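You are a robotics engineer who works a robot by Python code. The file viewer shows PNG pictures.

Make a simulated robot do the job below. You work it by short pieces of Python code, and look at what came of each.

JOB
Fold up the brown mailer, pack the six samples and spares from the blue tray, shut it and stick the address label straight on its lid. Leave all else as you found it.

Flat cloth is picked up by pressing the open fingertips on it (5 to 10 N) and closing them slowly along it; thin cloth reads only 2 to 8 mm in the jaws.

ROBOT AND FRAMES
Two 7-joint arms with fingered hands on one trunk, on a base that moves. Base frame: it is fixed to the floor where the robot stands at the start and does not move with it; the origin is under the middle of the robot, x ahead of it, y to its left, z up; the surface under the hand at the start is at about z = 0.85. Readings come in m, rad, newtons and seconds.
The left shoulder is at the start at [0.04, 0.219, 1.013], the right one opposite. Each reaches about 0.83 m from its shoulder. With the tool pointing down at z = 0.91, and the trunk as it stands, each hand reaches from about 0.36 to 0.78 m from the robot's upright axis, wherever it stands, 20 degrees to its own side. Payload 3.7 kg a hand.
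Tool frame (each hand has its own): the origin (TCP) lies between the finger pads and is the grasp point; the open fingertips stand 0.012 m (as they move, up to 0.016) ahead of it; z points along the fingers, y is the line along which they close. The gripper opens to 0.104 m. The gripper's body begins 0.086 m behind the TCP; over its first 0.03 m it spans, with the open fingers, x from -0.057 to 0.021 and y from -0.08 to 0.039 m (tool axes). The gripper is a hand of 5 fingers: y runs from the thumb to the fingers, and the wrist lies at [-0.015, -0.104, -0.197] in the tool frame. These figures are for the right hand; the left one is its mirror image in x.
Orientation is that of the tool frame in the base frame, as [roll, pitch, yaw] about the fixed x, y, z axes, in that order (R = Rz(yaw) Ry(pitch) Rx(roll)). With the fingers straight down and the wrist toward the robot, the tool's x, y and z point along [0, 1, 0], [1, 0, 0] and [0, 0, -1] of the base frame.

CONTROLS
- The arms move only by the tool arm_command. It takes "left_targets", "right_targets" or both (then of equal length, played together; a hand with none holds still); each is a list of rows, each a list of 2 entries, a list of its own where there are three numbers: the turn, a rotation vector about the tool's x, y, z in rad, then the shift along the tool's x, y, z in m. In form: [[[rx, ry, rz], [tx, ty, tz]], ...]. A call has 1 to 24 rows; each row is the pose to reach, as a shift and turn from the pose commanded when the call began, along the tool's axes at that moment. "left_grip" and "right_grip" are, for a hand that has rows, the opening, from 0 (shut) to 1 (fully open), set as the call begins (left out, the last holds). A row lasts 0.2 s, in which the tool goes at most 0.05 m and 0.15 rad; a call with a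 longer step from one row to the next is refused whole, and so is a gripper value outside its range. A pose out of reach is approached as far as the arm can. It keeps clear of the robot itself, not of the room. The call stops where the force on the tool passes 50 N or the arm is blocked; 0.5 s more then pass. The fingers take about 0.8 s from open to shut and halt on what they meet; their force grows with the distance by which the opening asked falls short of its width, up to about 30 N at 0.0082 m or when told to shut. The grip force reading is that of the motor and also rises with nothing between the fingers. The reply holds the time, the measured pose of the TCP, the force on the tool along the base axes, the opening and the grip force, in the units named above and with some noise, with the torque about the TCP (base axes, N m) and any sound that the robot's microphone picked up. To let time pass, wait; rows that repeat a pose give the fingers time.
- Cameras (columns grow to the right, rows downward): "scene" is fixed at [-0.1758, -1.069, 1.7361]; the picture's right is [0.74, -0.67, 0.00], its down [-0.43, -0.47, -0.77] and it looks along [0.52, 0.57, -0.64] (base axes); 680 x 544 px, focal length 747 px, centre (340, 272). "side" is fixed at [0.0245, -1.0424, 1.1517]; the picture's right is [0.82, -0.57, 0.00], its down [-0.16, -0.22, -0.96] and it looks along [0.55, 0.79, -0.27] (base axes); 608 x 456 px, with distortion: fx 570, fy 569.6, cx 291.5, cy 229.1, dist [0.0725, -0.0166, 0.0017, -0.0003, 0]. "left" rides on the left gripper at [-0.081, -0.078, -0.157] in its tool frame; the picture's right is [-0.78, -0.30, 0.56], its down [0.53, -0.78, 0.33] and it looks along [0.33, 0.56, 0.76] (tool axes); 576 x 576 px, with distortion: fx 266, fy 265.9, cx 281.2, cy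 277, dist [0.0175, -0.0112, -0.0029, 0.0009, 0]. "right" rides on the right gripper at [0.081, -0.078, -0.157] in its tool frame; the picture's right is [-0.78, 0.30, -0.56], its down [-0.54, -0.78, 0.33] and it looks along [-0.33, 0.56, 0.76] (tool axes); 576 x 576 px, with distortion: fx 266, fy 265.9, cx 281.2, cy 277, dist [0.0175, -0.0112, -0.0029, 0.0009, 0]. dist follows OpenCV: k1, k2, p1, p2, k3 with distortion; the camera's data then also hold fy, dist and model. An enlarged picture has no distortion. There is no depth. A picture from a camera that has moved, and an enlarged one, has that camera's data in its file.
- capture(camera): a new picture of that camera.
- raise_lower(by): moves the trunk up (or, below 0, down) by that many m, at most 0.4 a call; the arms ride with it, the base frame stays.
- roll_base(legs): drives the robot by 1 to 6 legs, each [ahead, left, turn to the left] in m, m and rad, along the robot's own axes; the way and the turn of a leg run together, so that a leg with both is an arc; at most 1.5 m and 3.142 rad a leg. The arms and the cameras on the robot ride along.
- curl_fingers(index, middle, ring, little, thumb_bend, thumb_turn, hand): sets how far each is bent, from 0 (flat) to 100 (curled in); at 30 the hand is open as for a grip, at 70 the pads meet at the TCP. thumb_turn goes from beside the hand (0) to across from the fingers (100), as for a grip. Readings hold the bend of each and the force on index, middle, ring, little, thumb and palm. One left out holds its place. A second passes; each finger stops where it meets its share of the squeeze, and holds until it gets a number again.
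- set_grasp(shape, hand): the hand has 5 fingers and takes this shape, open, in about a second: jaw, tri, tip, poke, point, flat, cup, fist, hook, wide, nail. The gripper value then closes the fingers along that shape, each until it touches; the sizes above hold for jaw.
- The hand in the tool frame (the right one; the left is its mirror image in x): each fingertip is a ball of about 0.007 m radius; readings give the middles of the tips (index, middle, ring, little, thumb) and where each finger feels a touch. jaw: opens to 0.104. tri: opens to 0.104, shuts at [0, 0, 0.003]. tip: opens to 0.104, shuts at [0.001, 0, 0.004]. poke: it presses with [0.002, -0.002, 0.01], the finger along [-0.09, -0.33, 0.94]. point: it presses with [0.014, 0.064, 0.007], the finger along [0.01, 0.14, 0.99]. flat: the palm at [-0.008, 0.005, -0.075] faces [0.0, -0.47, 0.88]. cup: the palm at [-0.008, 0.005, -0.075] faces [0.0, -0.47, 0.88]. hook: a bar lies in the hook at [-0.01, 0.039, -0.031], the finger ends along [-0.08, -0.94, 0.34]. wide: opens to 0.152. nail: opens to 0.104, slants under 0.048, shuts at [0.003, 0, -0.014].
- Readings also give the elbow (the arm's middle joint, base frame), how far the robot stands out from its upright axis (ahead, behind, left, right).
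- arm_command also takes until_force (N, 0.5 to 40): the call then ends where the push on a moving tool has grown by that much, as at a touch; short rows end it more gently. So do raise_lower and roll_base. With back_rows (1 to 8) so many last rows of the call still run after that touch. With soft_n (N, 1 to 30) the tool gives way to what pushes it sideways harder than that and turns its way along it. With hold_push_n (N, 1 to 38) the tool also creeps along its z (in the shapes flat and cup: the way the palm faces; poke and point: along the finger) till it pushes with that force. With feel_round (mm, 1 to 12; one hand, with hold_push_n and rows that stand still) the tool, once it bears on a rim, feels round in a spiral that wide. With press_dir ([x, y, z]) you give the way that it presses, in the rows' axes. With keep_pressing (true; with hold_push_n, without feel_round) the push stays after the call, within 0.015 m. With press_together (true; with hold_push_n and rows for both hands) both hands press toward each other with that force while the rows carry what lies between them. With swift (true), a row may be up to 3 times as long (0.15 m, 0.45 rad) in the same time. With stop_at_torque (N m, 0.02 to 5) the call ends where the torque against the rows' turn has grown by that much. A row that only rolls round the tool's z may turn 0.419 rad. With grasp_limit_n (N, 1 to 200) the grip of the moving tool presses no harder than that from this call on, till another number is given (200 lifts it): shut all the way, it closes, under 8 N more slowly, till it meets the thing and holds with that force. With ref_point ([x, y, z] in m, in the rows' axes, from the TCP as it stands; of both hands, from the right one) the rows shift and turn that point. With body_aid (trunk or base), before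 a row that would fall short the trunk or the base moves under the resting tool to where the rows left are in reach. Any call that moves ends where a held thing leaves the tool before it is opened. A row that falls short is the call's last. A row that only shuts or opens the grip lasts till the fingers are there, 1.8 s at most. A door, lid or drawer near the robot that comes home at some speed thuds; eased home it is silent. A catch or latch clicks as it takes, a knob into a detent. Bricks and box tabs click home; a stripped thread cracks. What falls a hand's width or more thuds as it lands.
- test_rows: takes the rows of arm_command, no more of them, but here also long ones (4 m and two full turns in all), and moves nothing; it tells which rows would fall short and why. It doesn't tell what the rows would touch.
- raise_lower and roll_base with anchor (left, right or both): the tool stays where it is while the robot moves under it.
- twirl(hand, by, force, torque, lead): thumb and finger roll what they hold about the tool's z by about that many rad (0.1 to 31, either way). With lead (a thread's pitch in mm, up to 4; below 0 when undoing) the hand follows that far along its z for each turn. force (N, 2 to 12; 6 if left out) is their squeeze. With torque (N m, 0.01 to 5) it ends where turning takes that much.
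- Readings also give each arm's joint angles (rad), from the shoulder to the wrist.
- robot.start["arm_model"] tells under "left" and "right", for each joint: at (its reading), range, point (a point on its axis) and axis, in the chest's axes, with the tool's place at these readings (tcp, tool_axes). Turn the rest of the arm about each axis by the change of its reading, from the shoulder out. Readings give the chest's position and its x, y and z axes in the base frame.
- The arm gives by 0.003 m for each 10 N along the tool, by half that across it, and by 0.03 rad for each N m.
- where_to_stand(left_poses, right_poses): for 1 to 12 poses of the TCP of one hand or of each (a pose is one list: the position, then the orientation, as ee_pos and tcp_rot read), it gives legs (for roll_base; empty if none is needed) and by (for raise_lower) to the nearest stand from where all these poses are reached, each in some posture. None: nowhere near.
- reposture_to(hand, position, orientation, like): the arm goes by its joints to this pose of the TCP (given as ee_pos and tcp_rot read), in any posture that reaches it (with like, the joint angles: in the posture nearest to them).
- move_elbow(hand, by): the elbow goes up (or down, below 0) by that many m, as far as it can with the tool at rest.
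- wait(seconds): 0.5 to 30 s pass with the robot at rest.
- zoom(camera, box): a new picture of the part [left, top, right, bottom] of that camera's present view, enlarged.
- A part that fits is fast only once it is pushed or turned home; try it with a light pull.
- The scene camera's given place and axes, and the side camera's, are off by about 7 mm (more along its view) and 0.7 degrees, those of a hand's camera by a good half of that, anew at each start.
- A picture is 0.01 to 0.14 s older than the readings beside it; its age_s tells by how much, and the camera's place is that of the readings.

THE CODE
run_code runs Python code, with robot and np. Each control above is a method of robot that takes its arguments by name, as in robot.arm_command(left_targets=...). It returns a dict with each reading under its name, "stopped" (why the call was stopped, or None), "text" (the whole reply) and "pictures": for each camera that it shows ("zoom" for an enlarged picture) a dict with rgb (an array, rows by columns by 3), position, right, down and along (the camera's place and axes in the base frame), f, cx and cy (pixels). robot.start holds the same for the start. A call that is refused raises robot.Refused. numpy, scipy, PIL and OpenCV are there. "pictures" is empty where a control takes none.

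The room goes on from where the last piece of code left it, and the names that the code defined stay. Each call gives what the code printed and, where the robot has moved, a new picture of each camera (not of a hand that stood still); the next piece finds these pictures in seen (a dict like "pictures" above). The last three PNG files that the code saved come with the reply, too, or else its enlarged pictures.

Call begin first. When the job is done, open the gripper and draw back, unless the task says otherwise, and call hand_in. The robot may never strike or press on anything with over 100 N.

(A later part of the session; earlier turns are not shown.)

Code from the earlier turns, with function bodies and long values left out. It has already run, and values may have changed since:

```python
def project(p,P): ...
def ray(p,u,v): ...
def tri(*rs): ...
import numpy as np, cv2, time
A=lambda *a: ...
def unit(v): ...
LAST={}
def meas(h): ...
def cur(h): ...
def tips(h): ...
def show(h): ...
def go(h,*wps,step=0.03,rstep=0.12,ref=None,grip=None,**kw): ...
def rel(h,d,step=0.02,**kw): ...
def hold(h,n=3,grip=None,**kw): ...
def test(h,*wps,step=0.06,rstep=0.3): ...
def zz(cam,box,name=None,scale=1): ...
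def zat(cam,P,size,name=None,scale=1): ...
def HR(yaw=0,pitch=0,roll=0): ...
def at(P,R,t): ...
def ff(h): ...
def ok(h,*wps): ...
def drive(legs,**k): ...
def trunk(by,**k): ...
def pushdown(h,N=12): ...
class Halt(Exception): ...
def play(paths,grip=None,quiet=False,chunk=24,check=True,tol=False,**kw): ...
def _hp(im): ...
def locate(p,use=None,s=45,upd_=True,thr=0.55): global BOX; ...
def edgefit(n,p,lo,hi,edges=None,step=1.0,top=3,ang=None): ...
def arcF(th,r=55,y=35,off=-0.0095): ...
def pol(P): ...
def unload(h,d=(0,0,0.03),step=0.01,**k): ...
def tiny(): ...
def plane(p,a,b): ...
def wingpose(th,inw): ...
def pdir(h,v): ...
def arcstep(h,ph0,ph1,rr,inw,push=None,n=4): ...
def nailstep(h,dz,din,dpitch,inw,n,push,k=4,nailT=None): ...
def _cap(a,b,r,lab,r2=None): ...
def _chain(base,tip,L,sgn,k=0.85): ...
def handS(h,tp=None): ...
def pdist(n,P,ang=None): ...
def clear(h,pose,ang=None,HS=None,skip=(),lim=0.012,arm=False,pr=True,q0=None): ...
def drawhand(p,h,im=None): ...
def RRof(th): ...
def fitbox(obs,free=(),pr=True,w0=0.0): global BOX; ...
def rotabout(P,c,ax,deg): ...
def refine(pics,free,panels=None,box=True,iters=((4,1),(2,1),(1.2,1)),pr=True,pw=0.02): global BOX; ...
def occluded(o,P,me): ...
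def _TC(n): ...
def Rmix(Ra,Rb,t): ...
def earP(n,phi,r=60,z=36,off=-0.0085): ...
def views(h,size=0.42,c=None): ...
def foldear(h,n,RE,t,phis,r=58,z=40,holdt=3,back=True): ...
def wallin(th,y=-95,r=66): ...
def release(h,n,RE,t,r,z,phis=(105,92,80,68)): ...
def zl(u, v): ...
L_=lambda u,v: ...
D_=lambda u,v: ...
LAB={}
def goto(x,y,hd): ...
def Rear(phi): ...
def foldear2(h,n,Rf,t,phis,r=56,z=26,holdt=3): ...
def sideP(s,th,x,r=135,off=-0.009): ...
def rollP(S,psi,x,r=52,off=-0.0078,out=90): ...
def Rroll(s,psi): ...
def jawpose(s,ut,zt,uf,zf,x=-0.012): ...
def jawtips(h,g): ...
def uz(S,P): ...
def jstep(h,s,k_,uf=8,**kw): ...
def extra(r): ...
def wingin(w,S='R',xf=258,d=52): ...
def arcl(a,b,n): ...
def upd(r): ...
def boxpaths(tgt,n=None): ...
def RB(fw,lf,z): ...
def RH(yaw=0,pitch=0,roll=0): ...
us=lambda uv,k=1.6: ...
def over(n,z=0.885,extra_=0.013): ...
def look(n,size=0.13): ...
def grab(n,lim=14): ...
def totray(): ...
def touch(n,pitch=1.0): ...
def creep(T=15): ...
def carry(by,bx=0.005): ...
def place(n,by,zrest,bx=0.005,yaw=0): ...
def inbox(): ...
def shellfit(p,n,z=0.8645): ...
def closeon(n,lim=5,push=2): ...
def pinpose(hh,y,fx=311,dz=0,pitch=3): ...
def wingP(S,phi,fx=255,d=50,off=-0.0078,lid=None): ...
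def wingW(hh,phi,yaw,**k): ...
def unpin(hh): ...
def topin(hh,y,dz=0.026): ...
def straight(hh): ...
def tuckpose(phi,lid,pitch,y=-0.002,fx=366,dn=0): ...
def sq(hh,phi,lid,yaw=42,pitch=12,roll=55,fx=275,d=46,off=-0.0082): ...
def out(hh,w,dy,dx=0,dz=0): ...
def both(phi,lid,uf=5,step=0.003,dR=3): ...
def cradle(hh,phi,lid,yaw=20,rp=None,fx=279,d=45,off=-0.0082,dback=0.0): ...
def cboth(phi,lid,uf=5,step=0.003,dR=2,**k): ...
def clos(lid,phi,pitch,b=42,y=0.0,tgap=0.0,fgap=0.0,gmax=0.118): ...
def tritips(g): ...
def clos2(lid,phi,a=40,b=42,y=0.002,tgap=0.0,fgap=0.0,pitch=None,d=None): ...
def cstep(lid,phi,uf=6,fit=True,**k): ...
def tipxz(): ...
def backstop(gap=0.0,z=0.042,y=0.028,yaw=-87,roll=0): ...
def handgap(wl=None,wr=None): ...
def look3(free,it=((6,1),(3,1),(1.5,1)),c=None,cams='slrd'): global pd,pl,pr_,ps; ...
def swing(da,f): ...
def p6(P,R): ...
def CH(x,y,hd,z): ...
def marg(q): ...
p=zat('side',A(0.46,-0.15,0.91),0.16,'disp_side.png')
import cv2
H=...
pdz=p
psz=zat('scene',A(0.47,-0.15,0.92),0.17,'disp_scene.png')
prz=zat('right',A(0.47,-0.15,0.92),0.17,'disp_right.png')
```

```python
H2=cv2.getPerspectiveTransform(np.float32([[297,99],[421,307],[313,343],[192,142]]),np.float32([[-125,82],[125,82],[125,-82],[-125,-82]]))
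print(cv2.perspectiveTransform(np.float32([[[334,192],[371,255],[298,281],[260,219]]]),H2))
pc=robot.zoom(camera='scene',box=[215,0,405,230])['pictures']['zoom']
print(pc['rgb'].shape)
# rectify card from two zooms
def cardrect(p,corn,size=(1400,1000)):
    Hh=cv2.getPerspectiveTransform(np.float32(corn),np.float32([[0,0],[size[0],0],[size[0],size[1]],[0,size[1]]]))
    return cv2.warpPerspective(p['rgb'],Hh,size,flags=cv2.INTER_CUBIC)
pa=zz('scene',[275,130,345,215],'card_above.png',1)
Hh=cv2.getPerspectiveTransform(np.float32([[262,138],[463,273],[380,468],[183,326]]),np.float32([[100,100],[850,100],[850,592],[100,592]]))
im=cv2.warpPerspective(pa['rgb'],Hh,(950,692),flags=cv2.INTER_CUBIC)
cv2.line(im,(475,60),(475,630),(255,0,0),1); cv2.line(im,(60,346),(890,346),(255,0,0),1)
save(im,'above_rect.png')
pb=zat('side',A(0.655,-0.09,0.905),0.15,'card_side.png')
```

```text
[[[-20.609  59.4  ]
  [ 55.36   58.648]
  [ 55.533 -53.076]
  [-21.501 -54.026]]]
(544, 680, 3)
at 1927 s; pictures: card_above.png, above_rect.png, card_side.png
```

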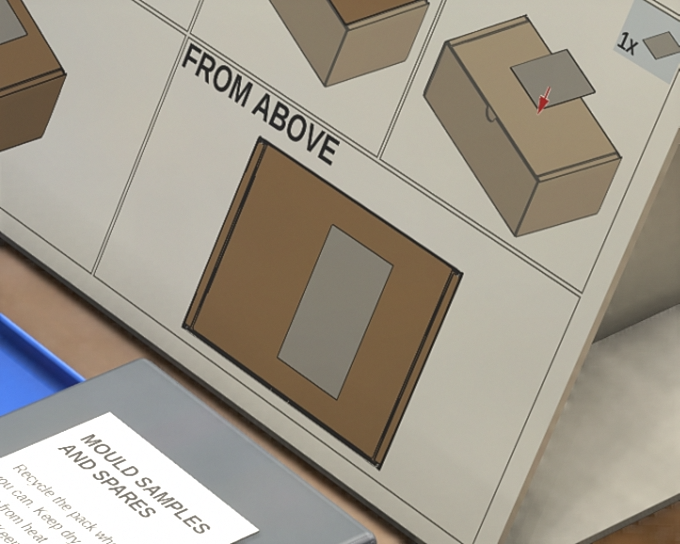

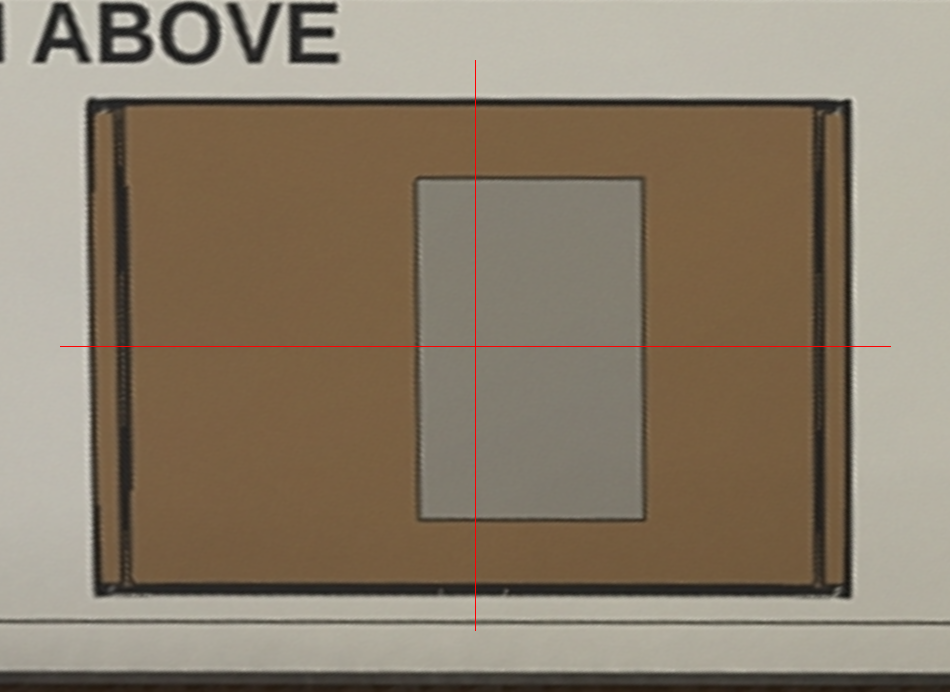

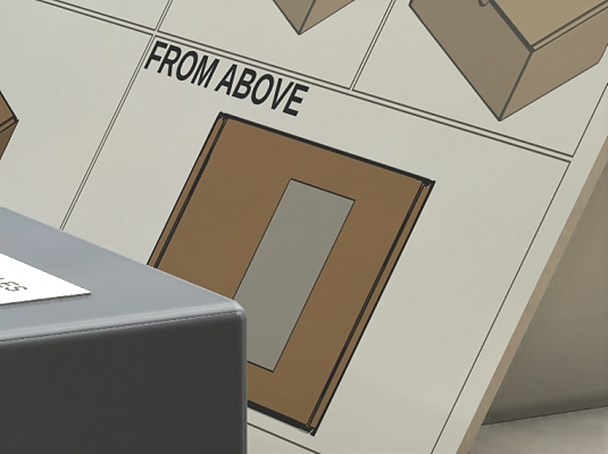

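```python
TARG=(0.0,-0.0195)
obs={'FL':((107,160),(89,257),(156,115)),'FR':((213,220),(256,405),(206,477)),'BR':(None,(637,235),(454,413)),'BL':((494,118),(466,98),(381,114)),'barR':((321,220),(365,395),(272,526)),'barL':((177,147),(147,208),(201,71))}
L2={}
for k,o in obs.items():
    rs=[ray(pp,*uv) for pp,uv in zip((pdz,psz,prz),o) if uv is not None]
    r=tri(*rs); print(k,r)
    L2[k]=r[0] if isinstance(r,tuple) else r
np.set_printoptions(precision=4)
print(L2)
Rp=HR(-4,72)
print(test('right',(A(0.25,-0.144,1.03),HR(-4,40)),(A(0.28,-0.144,0.98),Rp),(A(0.36,-0.144,0.93),Rp),(A(0.435,-0.144,0.925),Rp)))
```

```text
FL (array([ 0.424, -0.105,  0.924]), [np.float64(0.0008781505404314437), np.float64(0.0006576129066098572), np.float64(0.0011782927329985087)])
FR (array([ 0.419, -0.181,  0.923]), [np.float64(0.000831154313339975), np.float64(0.00046772459458144277), np.float64(0.0011154849480767026)])
BR (array([ 0.533, -0.189,  0.923]), [np.float64(0.0003117746589641963), np.float64(0.00031177465896424365)])
BL (array([ 0.538, -0.113,  0.924]), [np.float64(0.0006426132810153208), np.float64(8.495903864769351e-05), np.float64(0.0007161065103584438)])
barR (array([ 0.442, -0.195,  0.923]), [np.float64(0.0014421302843650391), np.float64(0.00021805516675486449), np.float64(0.0015557853393314606)])
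barL (array([ 0.449, -0.095,  0.923]), [np.float64(0.000927204294079323), np.float64(0.0006803289195670696), np.float64(0.0007134737734739373)])
{'FL': array([ 0.4241, -0.1049,  0.9239]), 'FR': array([ 0.419 , -0.181 ,  0.9235]), 'BR': array([ 0.5327, -0.1887,  0.9232]), 'BL': array([ 0.5385, -0.1128,  0.9236]), 'barR': array([ 0.4419, -0.1945,  0.9227]), 'barL': array([ 0.449 , -0.0952,  0.9225])}
every row is in reach
right fingertips at the last pose, as now bent (base frame): [[0.453, -0.139, 0.968], [0.452, -0.156, 0.968], [0.447, -0.171, 0.969], [0.433, -0.186, 0.975], [0.423, -0.143, 0.881]]
at 1927 s; pictures: scene, side
```

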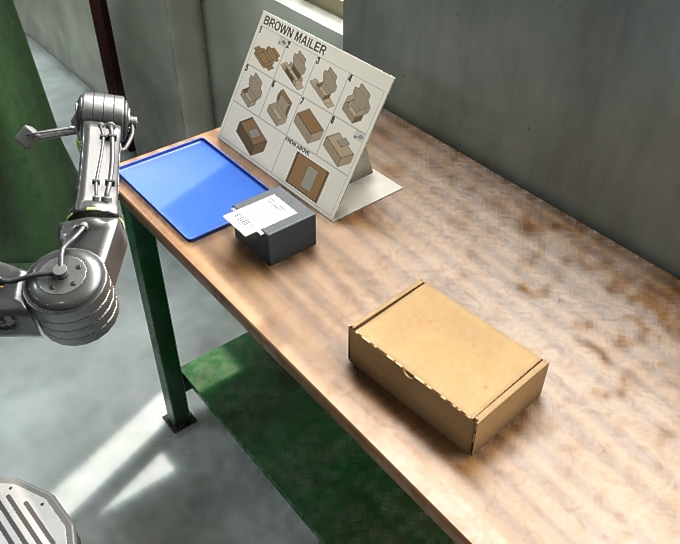

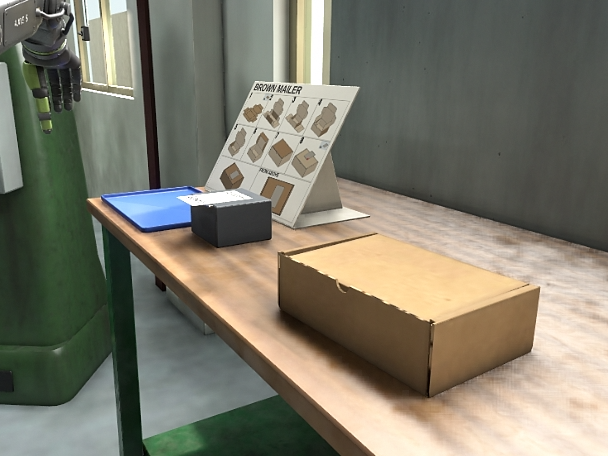

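```python
LF=(L2['FL']+L2['FR'])/2; LF[2]=0.924
LY=-3.9
ul=A(np.cos(np.radians(LY)),np.sin(np.radians(LY)),0); vl=A(-ul[1],ul[0],0)
Rp=HR(LY,72)
go('right',(A(0.25,-0.144,1.03),HR(-4,40)),(A(0.28,-0.135,0.99),Rp),grip=0.3)
show('right'); print(LAST['right_elbow'], LAST['right_fingertips'], LAST['chest position'])
for pit in (68,72,76,80):
    Pg=LF+ul*0.0105
    print(pit); clear('right',(Pg,HR(LY,pit)),lim=0.03,arm=True)
tiny()
```

```text
right p [ 0.2798 -0.1336  0.9923] rpy [107.7   0.   86.1] F [-0.1, 0.0, -0.1] gap 0.0299 ff [0.1, 0.0, 0.0, 0.0, 0.0, 0.0] q [ 0.87  0.83 -1.54  2.07 -1.02 -1.45  1.81]
[-0.0293, -0.4056, 1.0177] [[0.005, 0.0227, 0.004], [-0.0108, 0.0232, 0.0039], [-0.0268, 0.0229, 0.0008], [-0.0435, 0.025, -0.0122], [0.0002, -0.0244, 0.004]] [-0.2488, 0.0317, 1.1646]
68
[(0, 'table', 'wrist'), (11, 'obst1', 'index_tip'), (12, 'obst0', 'index_tip')] ikerr 0.0000 q [ 0.97  0.58 -1.51  1.38 -0.97 -1.11  2.13]
72
[(-17, 'table', 'wrist'), (12, 'obst1', 'index_tip'), (13, 'obst0', 'thumb_tip')] ikerr 0.0000 q [ 0.96  0.55 -1.53  1.32 -1.06 -1.16  2.2 ]
76
[(-33, 'table', 'wrist'), (11, 'obst0', 'thumb_tip'), (13, 'obst1', 'index_tip')] ikerr 0.0000 q [ 0.95  0.52 -1.56  1.26 -1.13 -1.21  2.28]
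80
[(-49, 'table', 'wrist'), (9, 'obst0', 'thumb_tip'), (13, 'obst1', 'index_tip')] ikerr 0.0001 q [ 0.95  0.49 -1.59  1.18 -1.19 -1.27  2.35]
at 1931 s; pictures: scene, right, side, z.png
```

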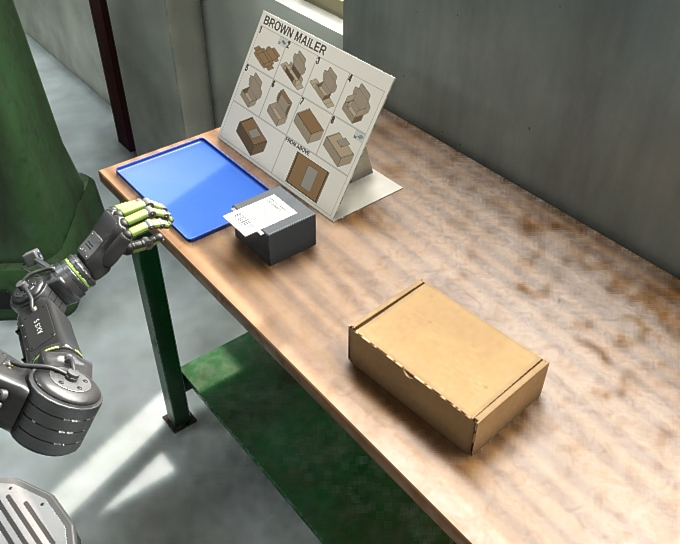

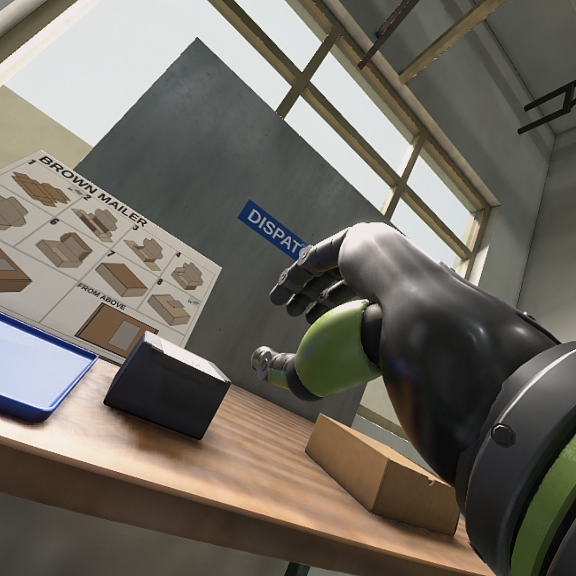

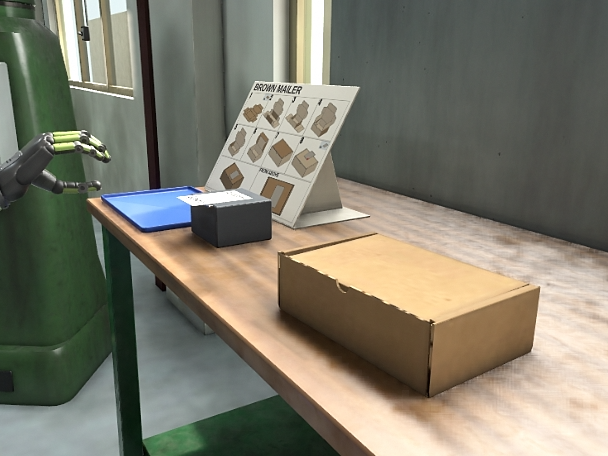

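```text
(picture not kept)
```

```python
def tabclear(h,pose,HS=None):
    C,r,lab=HS or handS(h)
    P=pose[0]+C@pose[1].T
    xe=0.325+(P[:,1]+0.22)*(0.038/0.57)
    d=np.hypot(np.maximum(xe-P[:,0],0),np.maximum(P[:,2]-0.85,0))-r
    i=np.argmin(d); return round(d[i]*1000),lab[i]
Rp=HR(LY,78)
PINCH=A(0,-0.0005,0.0035)
Pg=LF+ul*0.0125
pg=at(Pg,Rp,PINCH); print(pg)
print(tabclear('right',pg))
go('right',(pg[0]-ul*0.09+A(0,0,0.03),Rp),(pg[0]-ul*0.035,Rp),step=0.02,grip=0.25)
show('right'); print(LAST['right_elbow'], LAST['right_fingertips'])
p1=zat('side',LF-ul*0.02,0.16,'a.png'); p2=zat('right',LF-ul*0.01,0.12,'b.png'); p3=zat('scene',LF,0.16,'c.png')
```

```text
(array([ 0.4307, -0.1435,  0.9252]), array([[ 0.068 ,  0.2074,  0.9759],
       [ 0.9977, -0.0141, -0.0665],
       [ 0.    ,  0.9781, -0.2079]]))
(24, 'wrist')
right p [ 0.3955 -0.1419  0.9276] rpy [102.    0.2  86.1] F [-0.7, 0.2, 0.7] gap 0.026 ff [0.0, 0.0, 0.1, 0.1, 0.0, 0.0] q [ 0.9   0.58 -1.55  1.4  -1.18 -1.3   2.21]
[0.0123, -0.3466, 0.9948] [[0.0062, 0.0196, 0.0033], [-0.0117, 0.0204, 0.0041], [-0.0268, 0.0201, 0.0011], [-0.0434, 0.022, -0.012], [0.0005, -0.0208, 0.0027]]
at 1933 s; pictures: scene, right, side, a.png, b.png, c.png
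```

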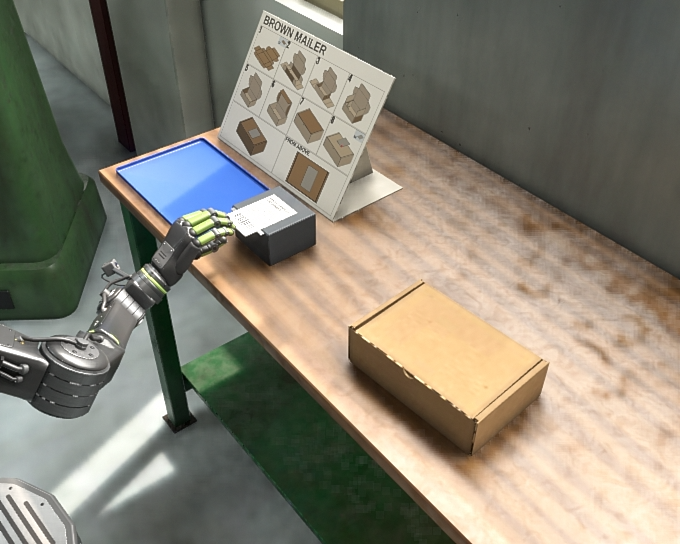

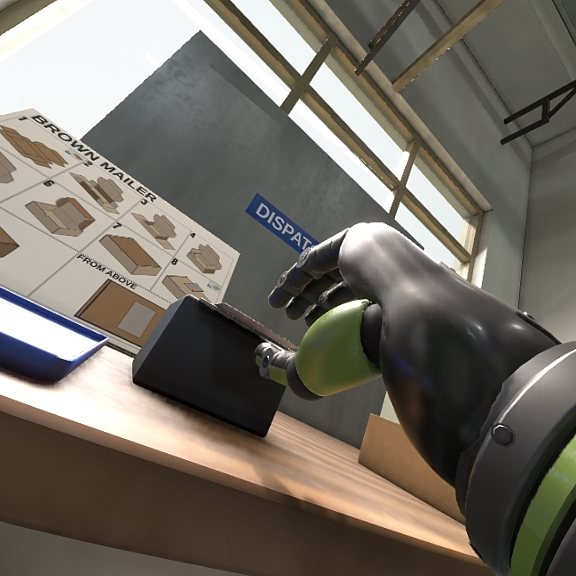

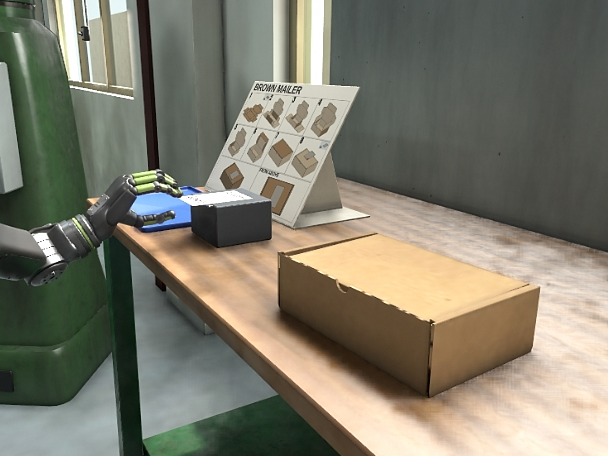

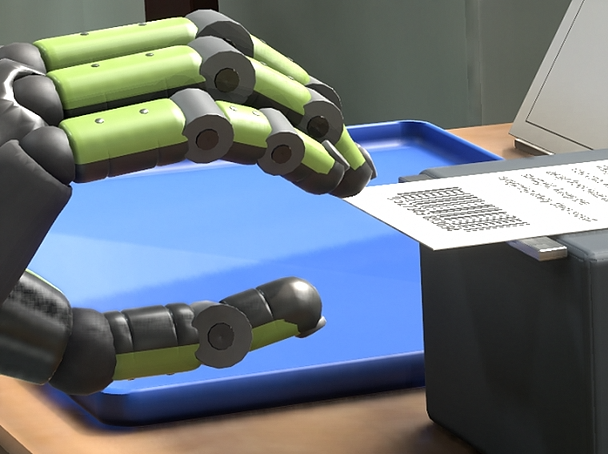

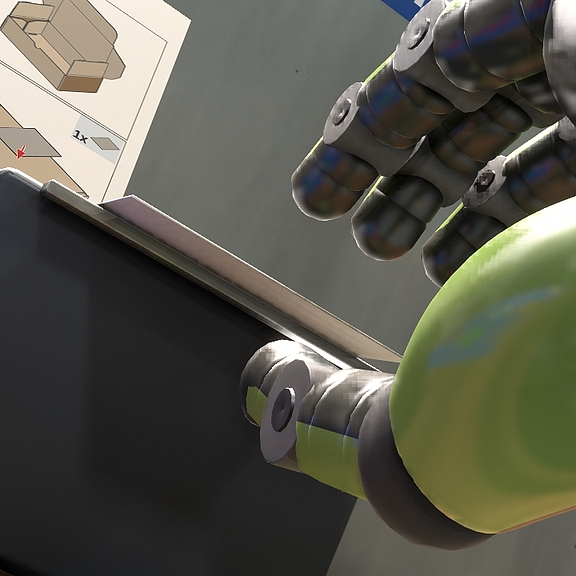

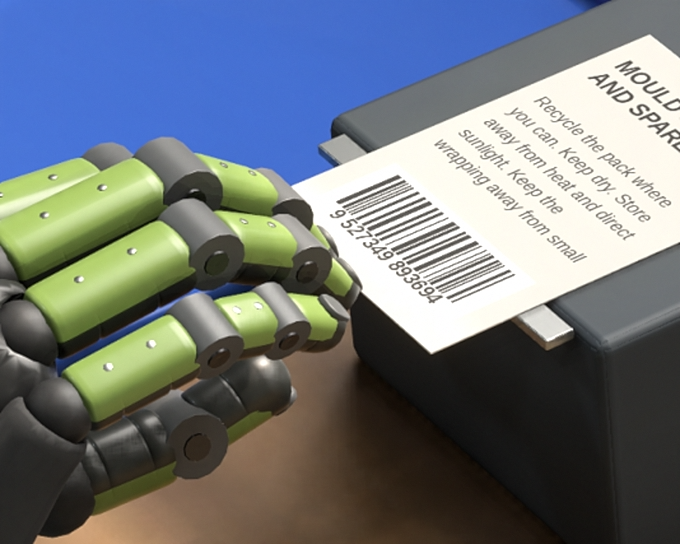

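```python
print(tri(ray(p2,133,195),ray(psz,89,257),ray(pdz,107,160)))
print(project(p2,L2['FL']), project(p2,L2['barL']))
m=meas('right'); c=cur('right'); print(m[0]-c[0])
go('right',(pg[0]-ul*0.012,Rp),step=0.006,until_force=2)
hold('right',3)
m=meas('right'); c=cur('right'); print(m[0]-c[0], m[0]-pg[0]); show('right')
print(tips('right'))
p1=zat('side',LF,0.10,'a.png'); p2=zat('right',LF,0.10,'b.png')
```

```text
(array([ 0.4233, -0.1069,  0.9258]), [np.float64(0.0009781178462265538), np.float64(0.00042153602882603376), np.float64(0.0005966174962530276)])
[118.0253 203.2592] [ 40.1958 190.371 ]
[-0.0003 -0.0007  0.0024]
[-0.0013  0.0018  0.0019] [-0.0133  0.0026  0.0019]
right p [ 0.4174 -0.1409  0.9271] rpy [102.2   0.2  86. ] F [-0.2, -0.7, 0.2] gap 0.026 ff [0.0, 0.0, 0.1, 0.0, 0.1, 0.0] q [ 0.92  0.54 -1.54  1.3  -1.18 -1.25  2.26]
[[ 0.4252 -0.1352  0.9455]
 [ 0.4249 -0.1531  0.9462]
 [ 0.4209 -0.1679  0.9466]
 [ 0.4073 -0.1836  0.9513]
 [ 0.4157 -0.1404  0.9062]]
at 1935 s; pictures: scene, right, side, a.png, b.png
```

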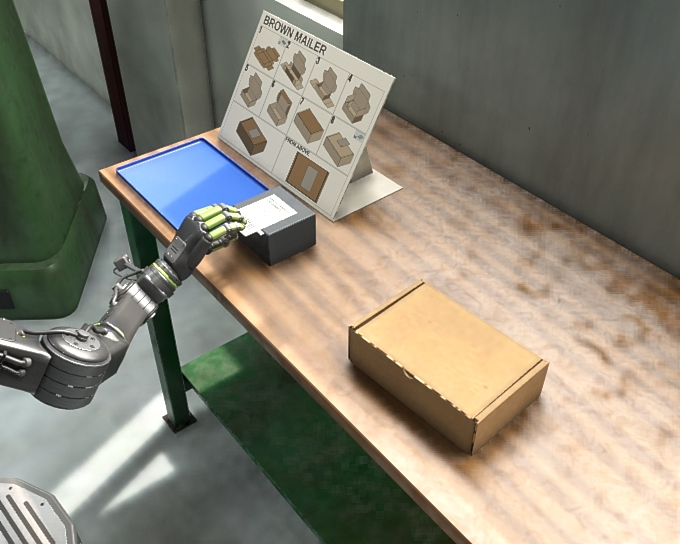

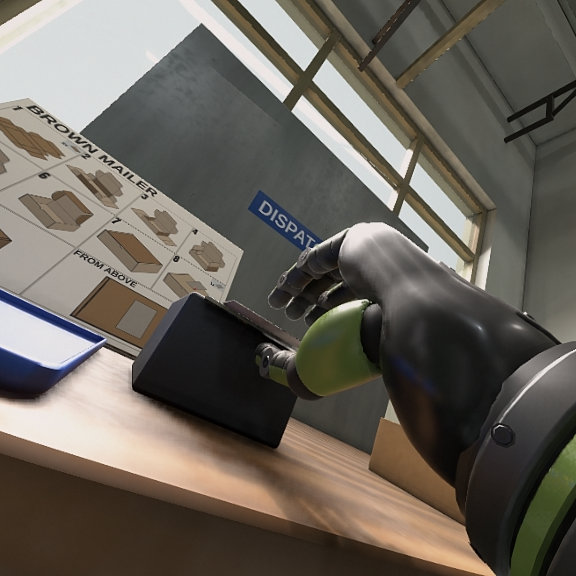

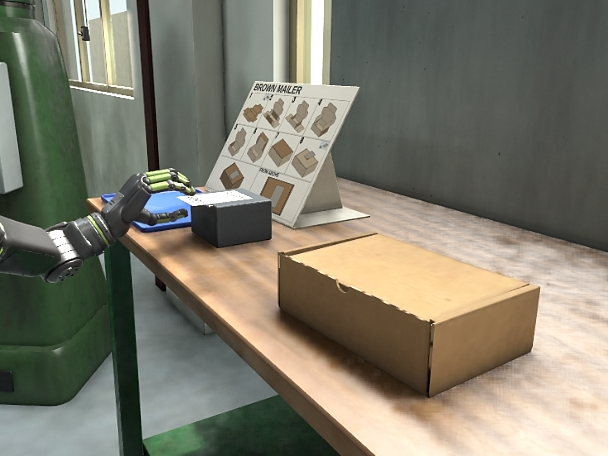

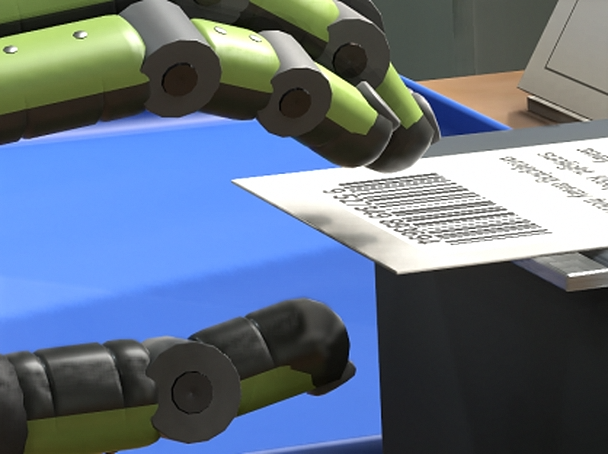

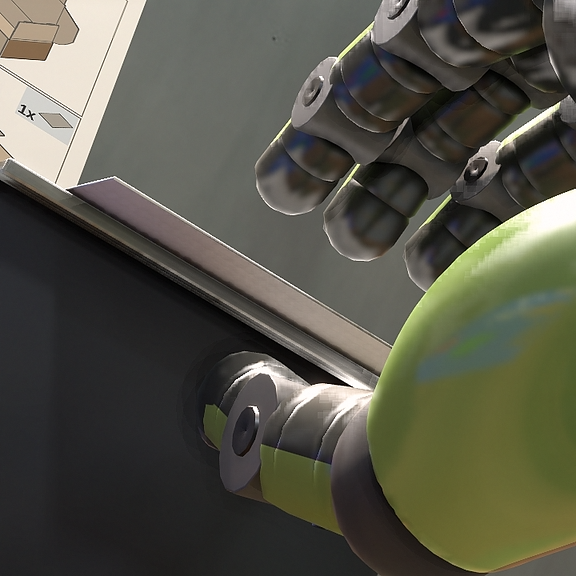

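```python
m=meas('right'); c=cur('right')
tgt=A(0.4325,-0.1438,0.9262)
go('right',(c[0]+(tgt-m[0]),Rp),step=0.005,until_force=2)
hold('right',3,grip=0.10)
m=meas('right'); show('right'); print(tips('right'))
p1=zat('side',LF+ul*0.01,0.08,'a.png'); p2=zat('right',LF+ul*0.01,0.08,'b.png')
```

```text
right p [ 0.4341 -0.1449  0.9252] rpy [102.2   0.2  86. ] F [0.1, 0.6, -1.0] gap 0.0103 ff [0.1, 0.0, 0.0, 0.0, 0.1, 0.0] q [ 0.93  0.51 -1.53  1.22 -1.19 -1.22  2.3 ]
[[ 0.4413 -0.1392  0.9378]
 [ 0.4391 -0.156   0.9369]
 [ 0.4371 -0.1721  0.938 ]
 [ 0.4229 -0.186   0.9425]
 [ 0.434  -0.1453  0.9118]]
at 1938 s; pictures: scene, right, side, a.png, b.png
```

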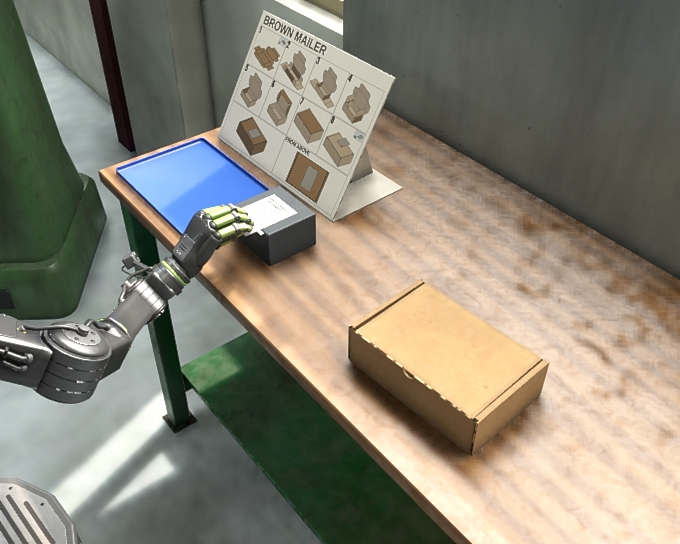

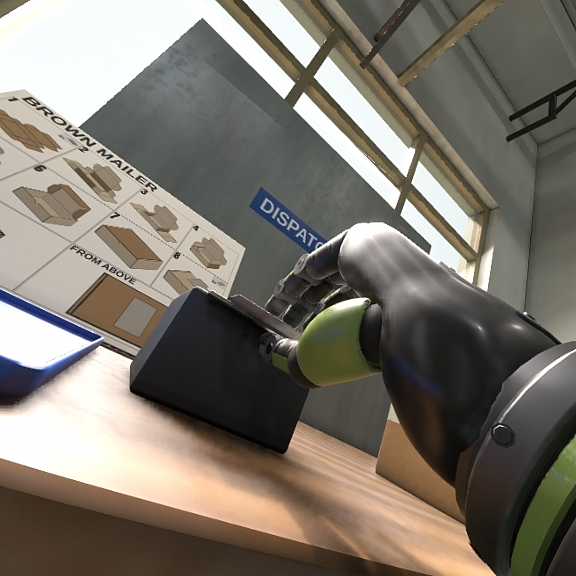

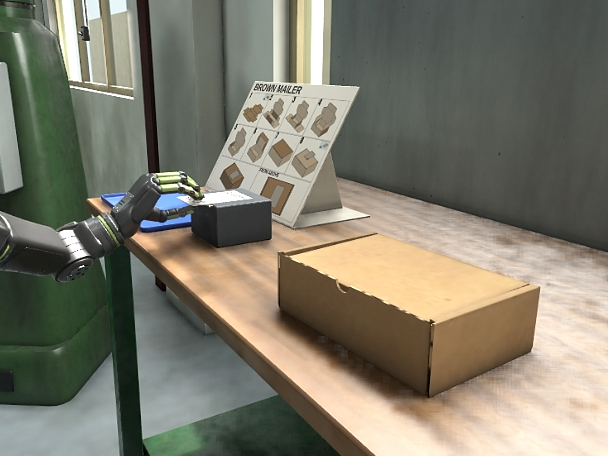

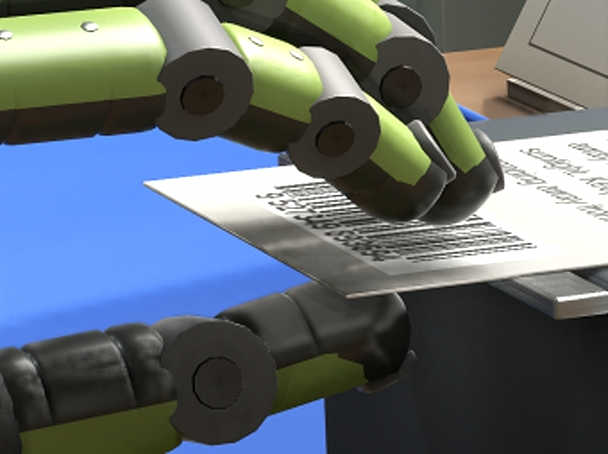

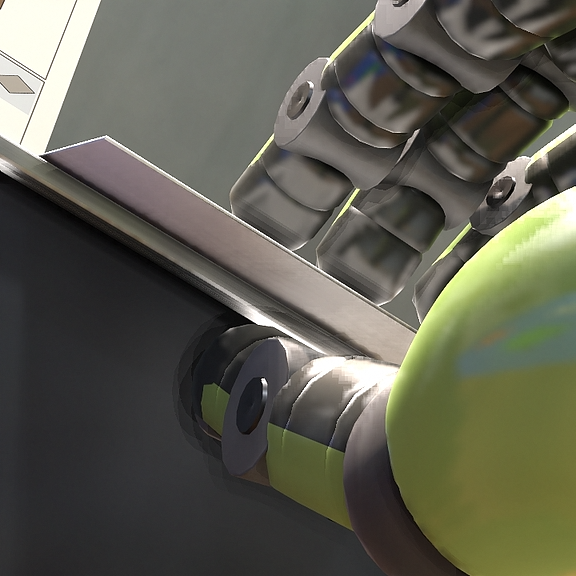

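```python
c=cur('right')
go('right',(c[0]+A(-0.0012,0,0.0003),Rp),step=0.005)
hold('right',6,grip=0.0,grasp_limit_n=7)
hold('right',3)
show('right'); print(tips('right'), LAST['right_fingertips'], LAST['right_gripper_force'], LAST.get('right_touch'), LAST['right_mean force'], LAST['right_wrist_torque'])
p1=zat('side',LF+ul*0.04,0.16,'a.png'); p2=zat('right',LF+ul*0.01,0.08,'b.png'); p3=zat('scene',LF+ul*0.05,0.18,'c.png')
```

```text
right p [ 0.4332 -0.1439  0.9259] rpy [102.1   0.4  86.1] F [-0.3, -1.0, 1.7] gap 0.0001 ff [2.8, 1.9, 2.1, 0.1, 5.7, 0.0] q [ 0.93  0.51 -1.53  1.23 -1.19 -1.22  2.29]
[[ 0.4387 -0.1398  0.9319]
 [ 0.4368 -0.156   0.9322]
 [ 0.434  -0.171   0.9318]
 [ 0.4197 -0.186   0.9328]
 [ 0.4351 -0.1446  0.9201]] [[0.0044, 0.007, 0.0038], [-0.0119, 0.007, 0.003], [-0.027, 0.0061, 0.0014], [-0.043, 0.0042, -0.0117], [-0.0005, -0.0053, 0.0031]] 7.3 [[0.0048, 0.0021, 0.0048], [-0.0111, 0.001, 0.005], [-0.0269, 0.0011, 0.0013], None, [-0.0004, -0.0007, 0.002]] [-0.19, -0.22, 0.93] [-0.08, -0.03, -0.01]
at 1941 s; pictures: scene, right, side, a.png, b.png, c.png
```

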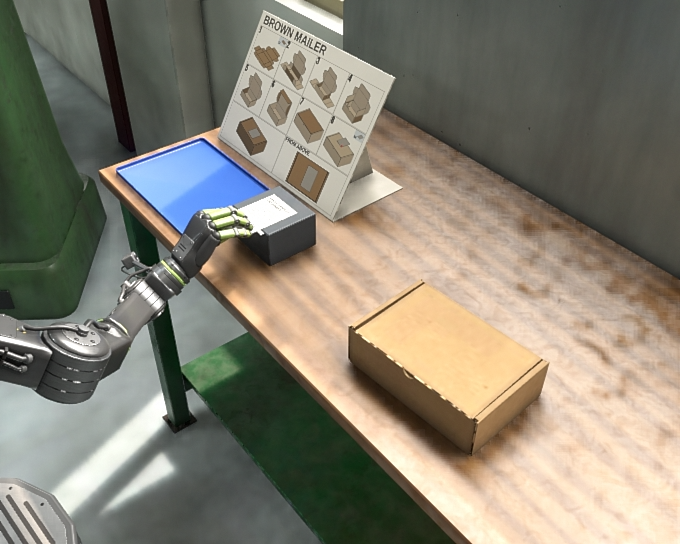

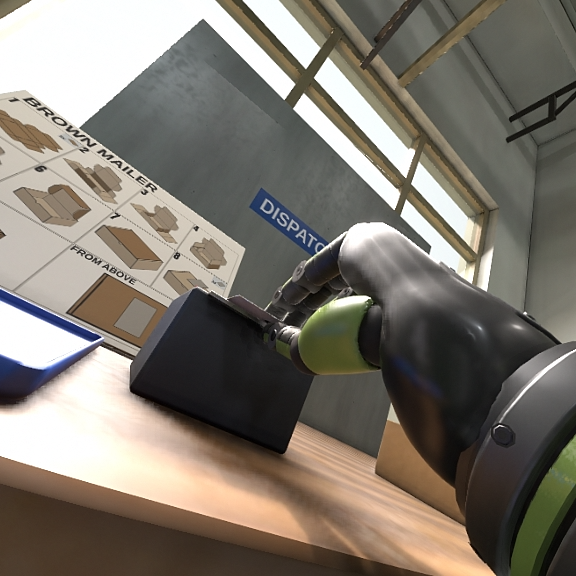

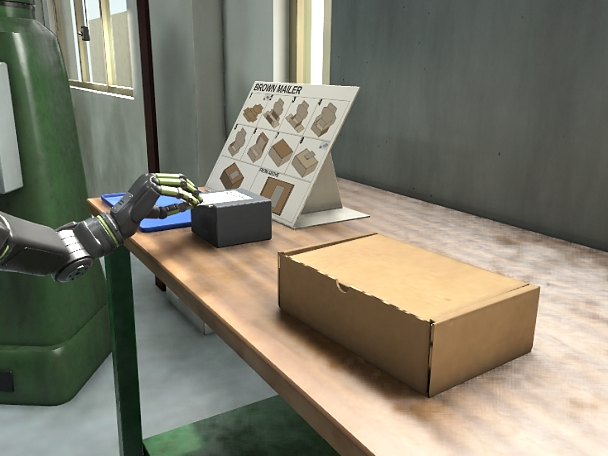

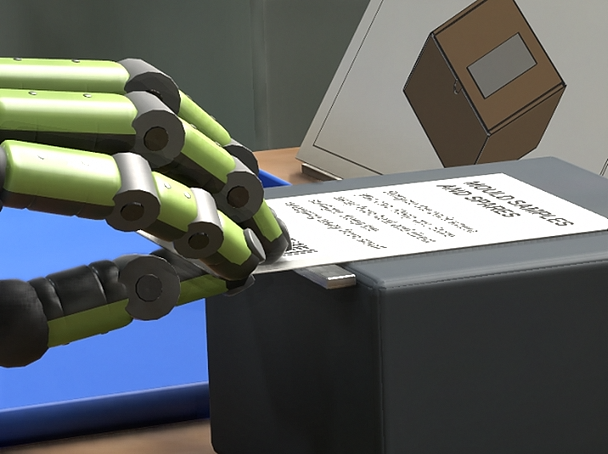

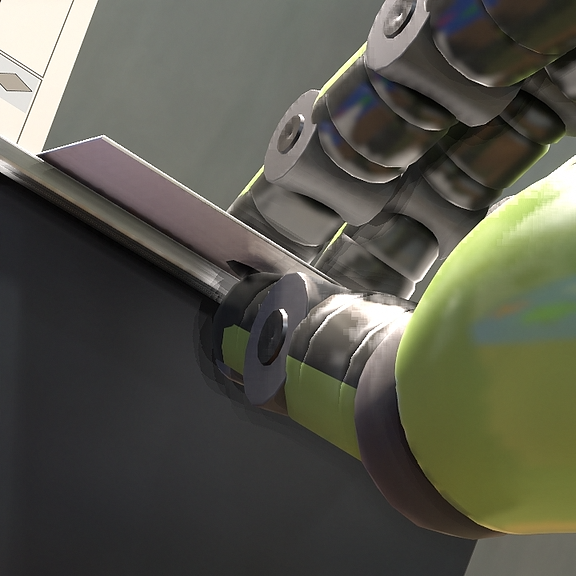

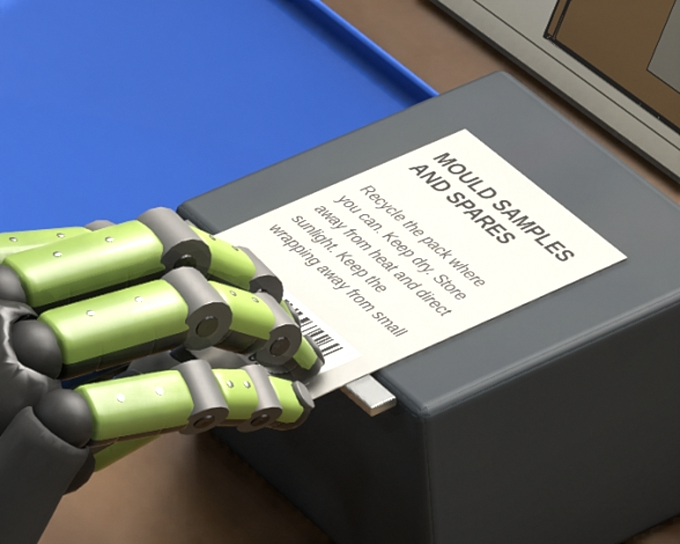

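```python
c0=cur('right')
dirp=unit(-ul+A(0,0,0.25))
for i in range(1,7):
    go('right',(c0[0]+dirp*0.0015*i,Rp),step=0.002,quiet=True)
    hold('right',2)
    print(i, meas('right')[0]-c0[0], LAST['right_mean force'], LAST['right_wrist_torque'], ff('right'), LAST['stopped'])
    if np.linalg.norm(LAST['right_mean force'])>5: break
p1=zat('side',LF+ul*0.04,0.16,'a.png'); p2=zat('right',LF+ul*0.01,0.10,'b.png'); p3=zat('scene',LF+ul*0.05,0.18,'c.png')
```

```text
1 [0.0002 0.0017 0.0013] [2.19, -0.46, 0.99] [-0.05, 0.02, 0.03] [2.6, 1.8, 2.1, 0.0, 5.5, 0.0] None
2 [-0.0023  0.0009  0.0014] [0.23, 0.63, 1.06] [-0.02, -0.03, 0.02] [3.3, 1.7, 1.8, 0.1, 5.5, 0.0] None
3 [-0.0043  0.001   0.0014] [-0.06, -0.15, 0.64] [-0.01, -0.05, 0.01] [3.5, 1.6, 1.5, 0.0, 5.5, 0.0] None
4 [-0.0051  0.0012  0.0016] [0.41, -0.07, 0.74] [-0.03, -0.03, 0.0] [3.9, 1.2, 1.0, 0.1, 5.6, 0.0] None
5 [-0.0078  0.0012  0.0034] [-0.05, -0.06, 0.63] [-0.02, -0.06, 0.0] [3.7, 1.6, 0.9, 0.1, 5.6, 0.0] None
6 [-0.0073  0.0017  0.0041] [0.0, -0.04, 0.04] [-0.01, 0.02, -0.01] [3.8, 1.4, 0.6, 0.0, 5.9, 0.0] None
at 1947 s; pictures: scene, right, side, a.png, b.png, c.png
```

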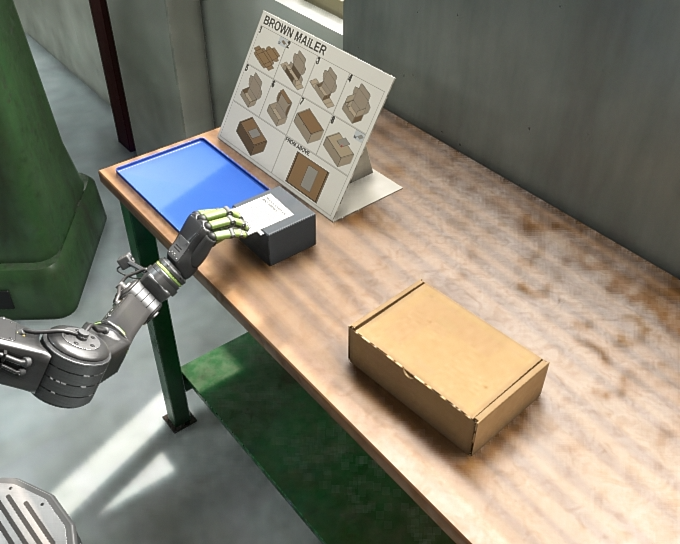

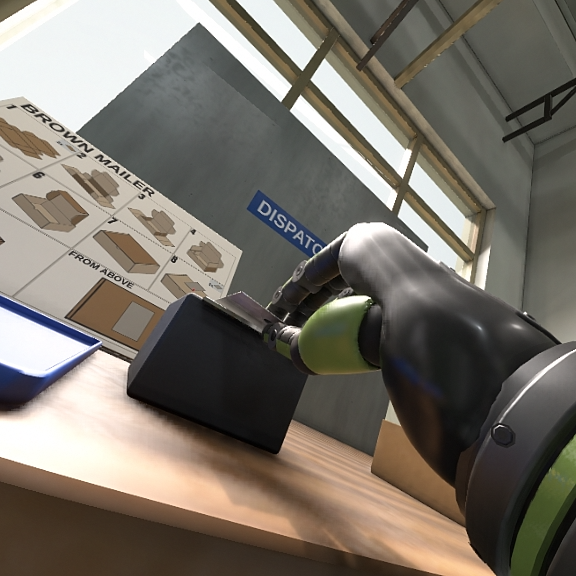

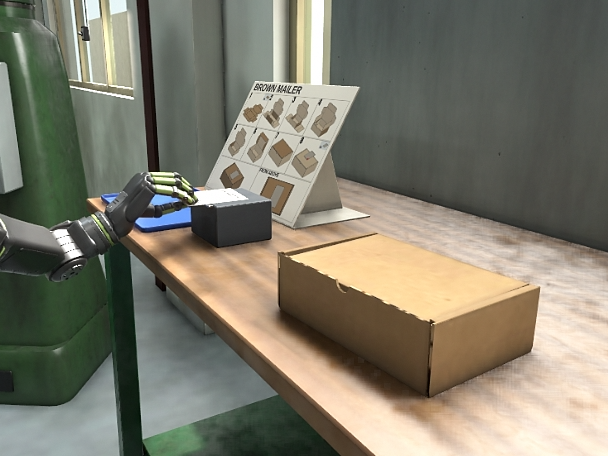

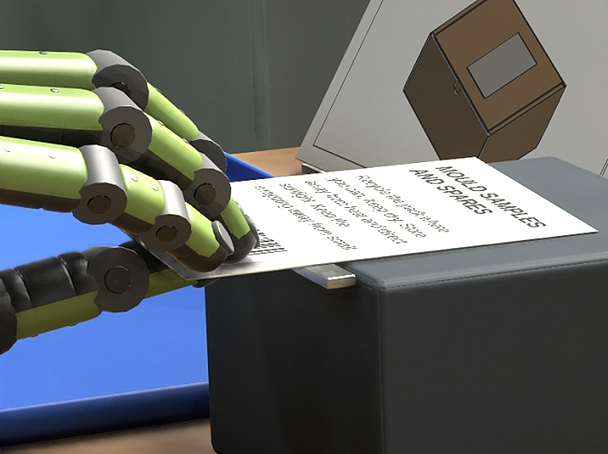

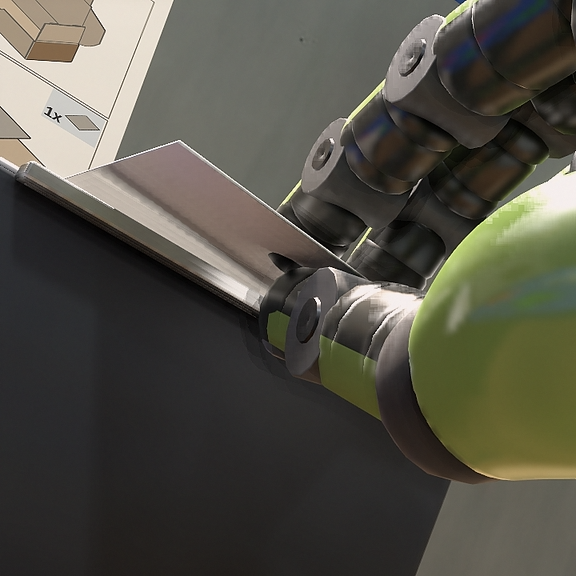

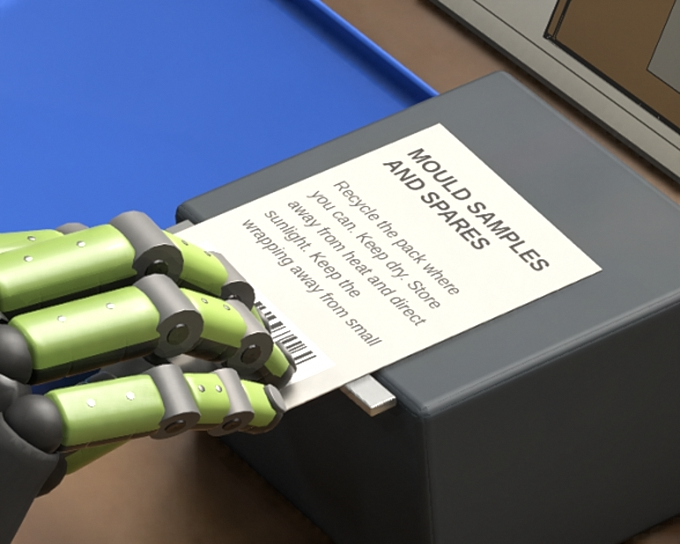

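```python
c0=cur('right')
go('right',(c0[0]+A(-0.005,0,0.012),Rp),(c0[0]+A(-0.015,0,0.045),Rp),step=0.006)
hold('right',3)
show('right'); print(LAST['right_fingertips'], LAST.get('right_touch'))
Pc=meas('right')[0]+ul*0.04
p1=zat('side',Pc,0.17,'a.png'); p2=zat('right',Pc,0.16,'b.png'); p3=zat('scene',Pc,0.18,'c.png')
```

```text
right p [ 0.4097 -0.144   0.9717] rpy [101.8   0.   86.1] F [-0.1, -0.3, 0.3] gap 0.0001 ff [4.0, 0.9, 0.9, 0.1, 5.8, 0.1] q [ 0.97  0.62 -1.51  1.48 -1.11 -1.24  2.14]
[[0.0062, 0.007, 0.0041], [-0.0111, 0.0058, 0.0024], [-0.0264, 0.0046, 0.0004], [-0.043, 0.0042, -0.0117], [-0.0005, -0.0053, 0.0031]] [[0.0077, 0.0029, 0.0042], [-0.0108, -0.0007, 0.0033], [-0.0273, -0.0024, 0.0001], None, [0.0003, 0.0016, 0.0026]]
at 1950 s; pictures: scene, right, side, a.png, b.png, c.png
```

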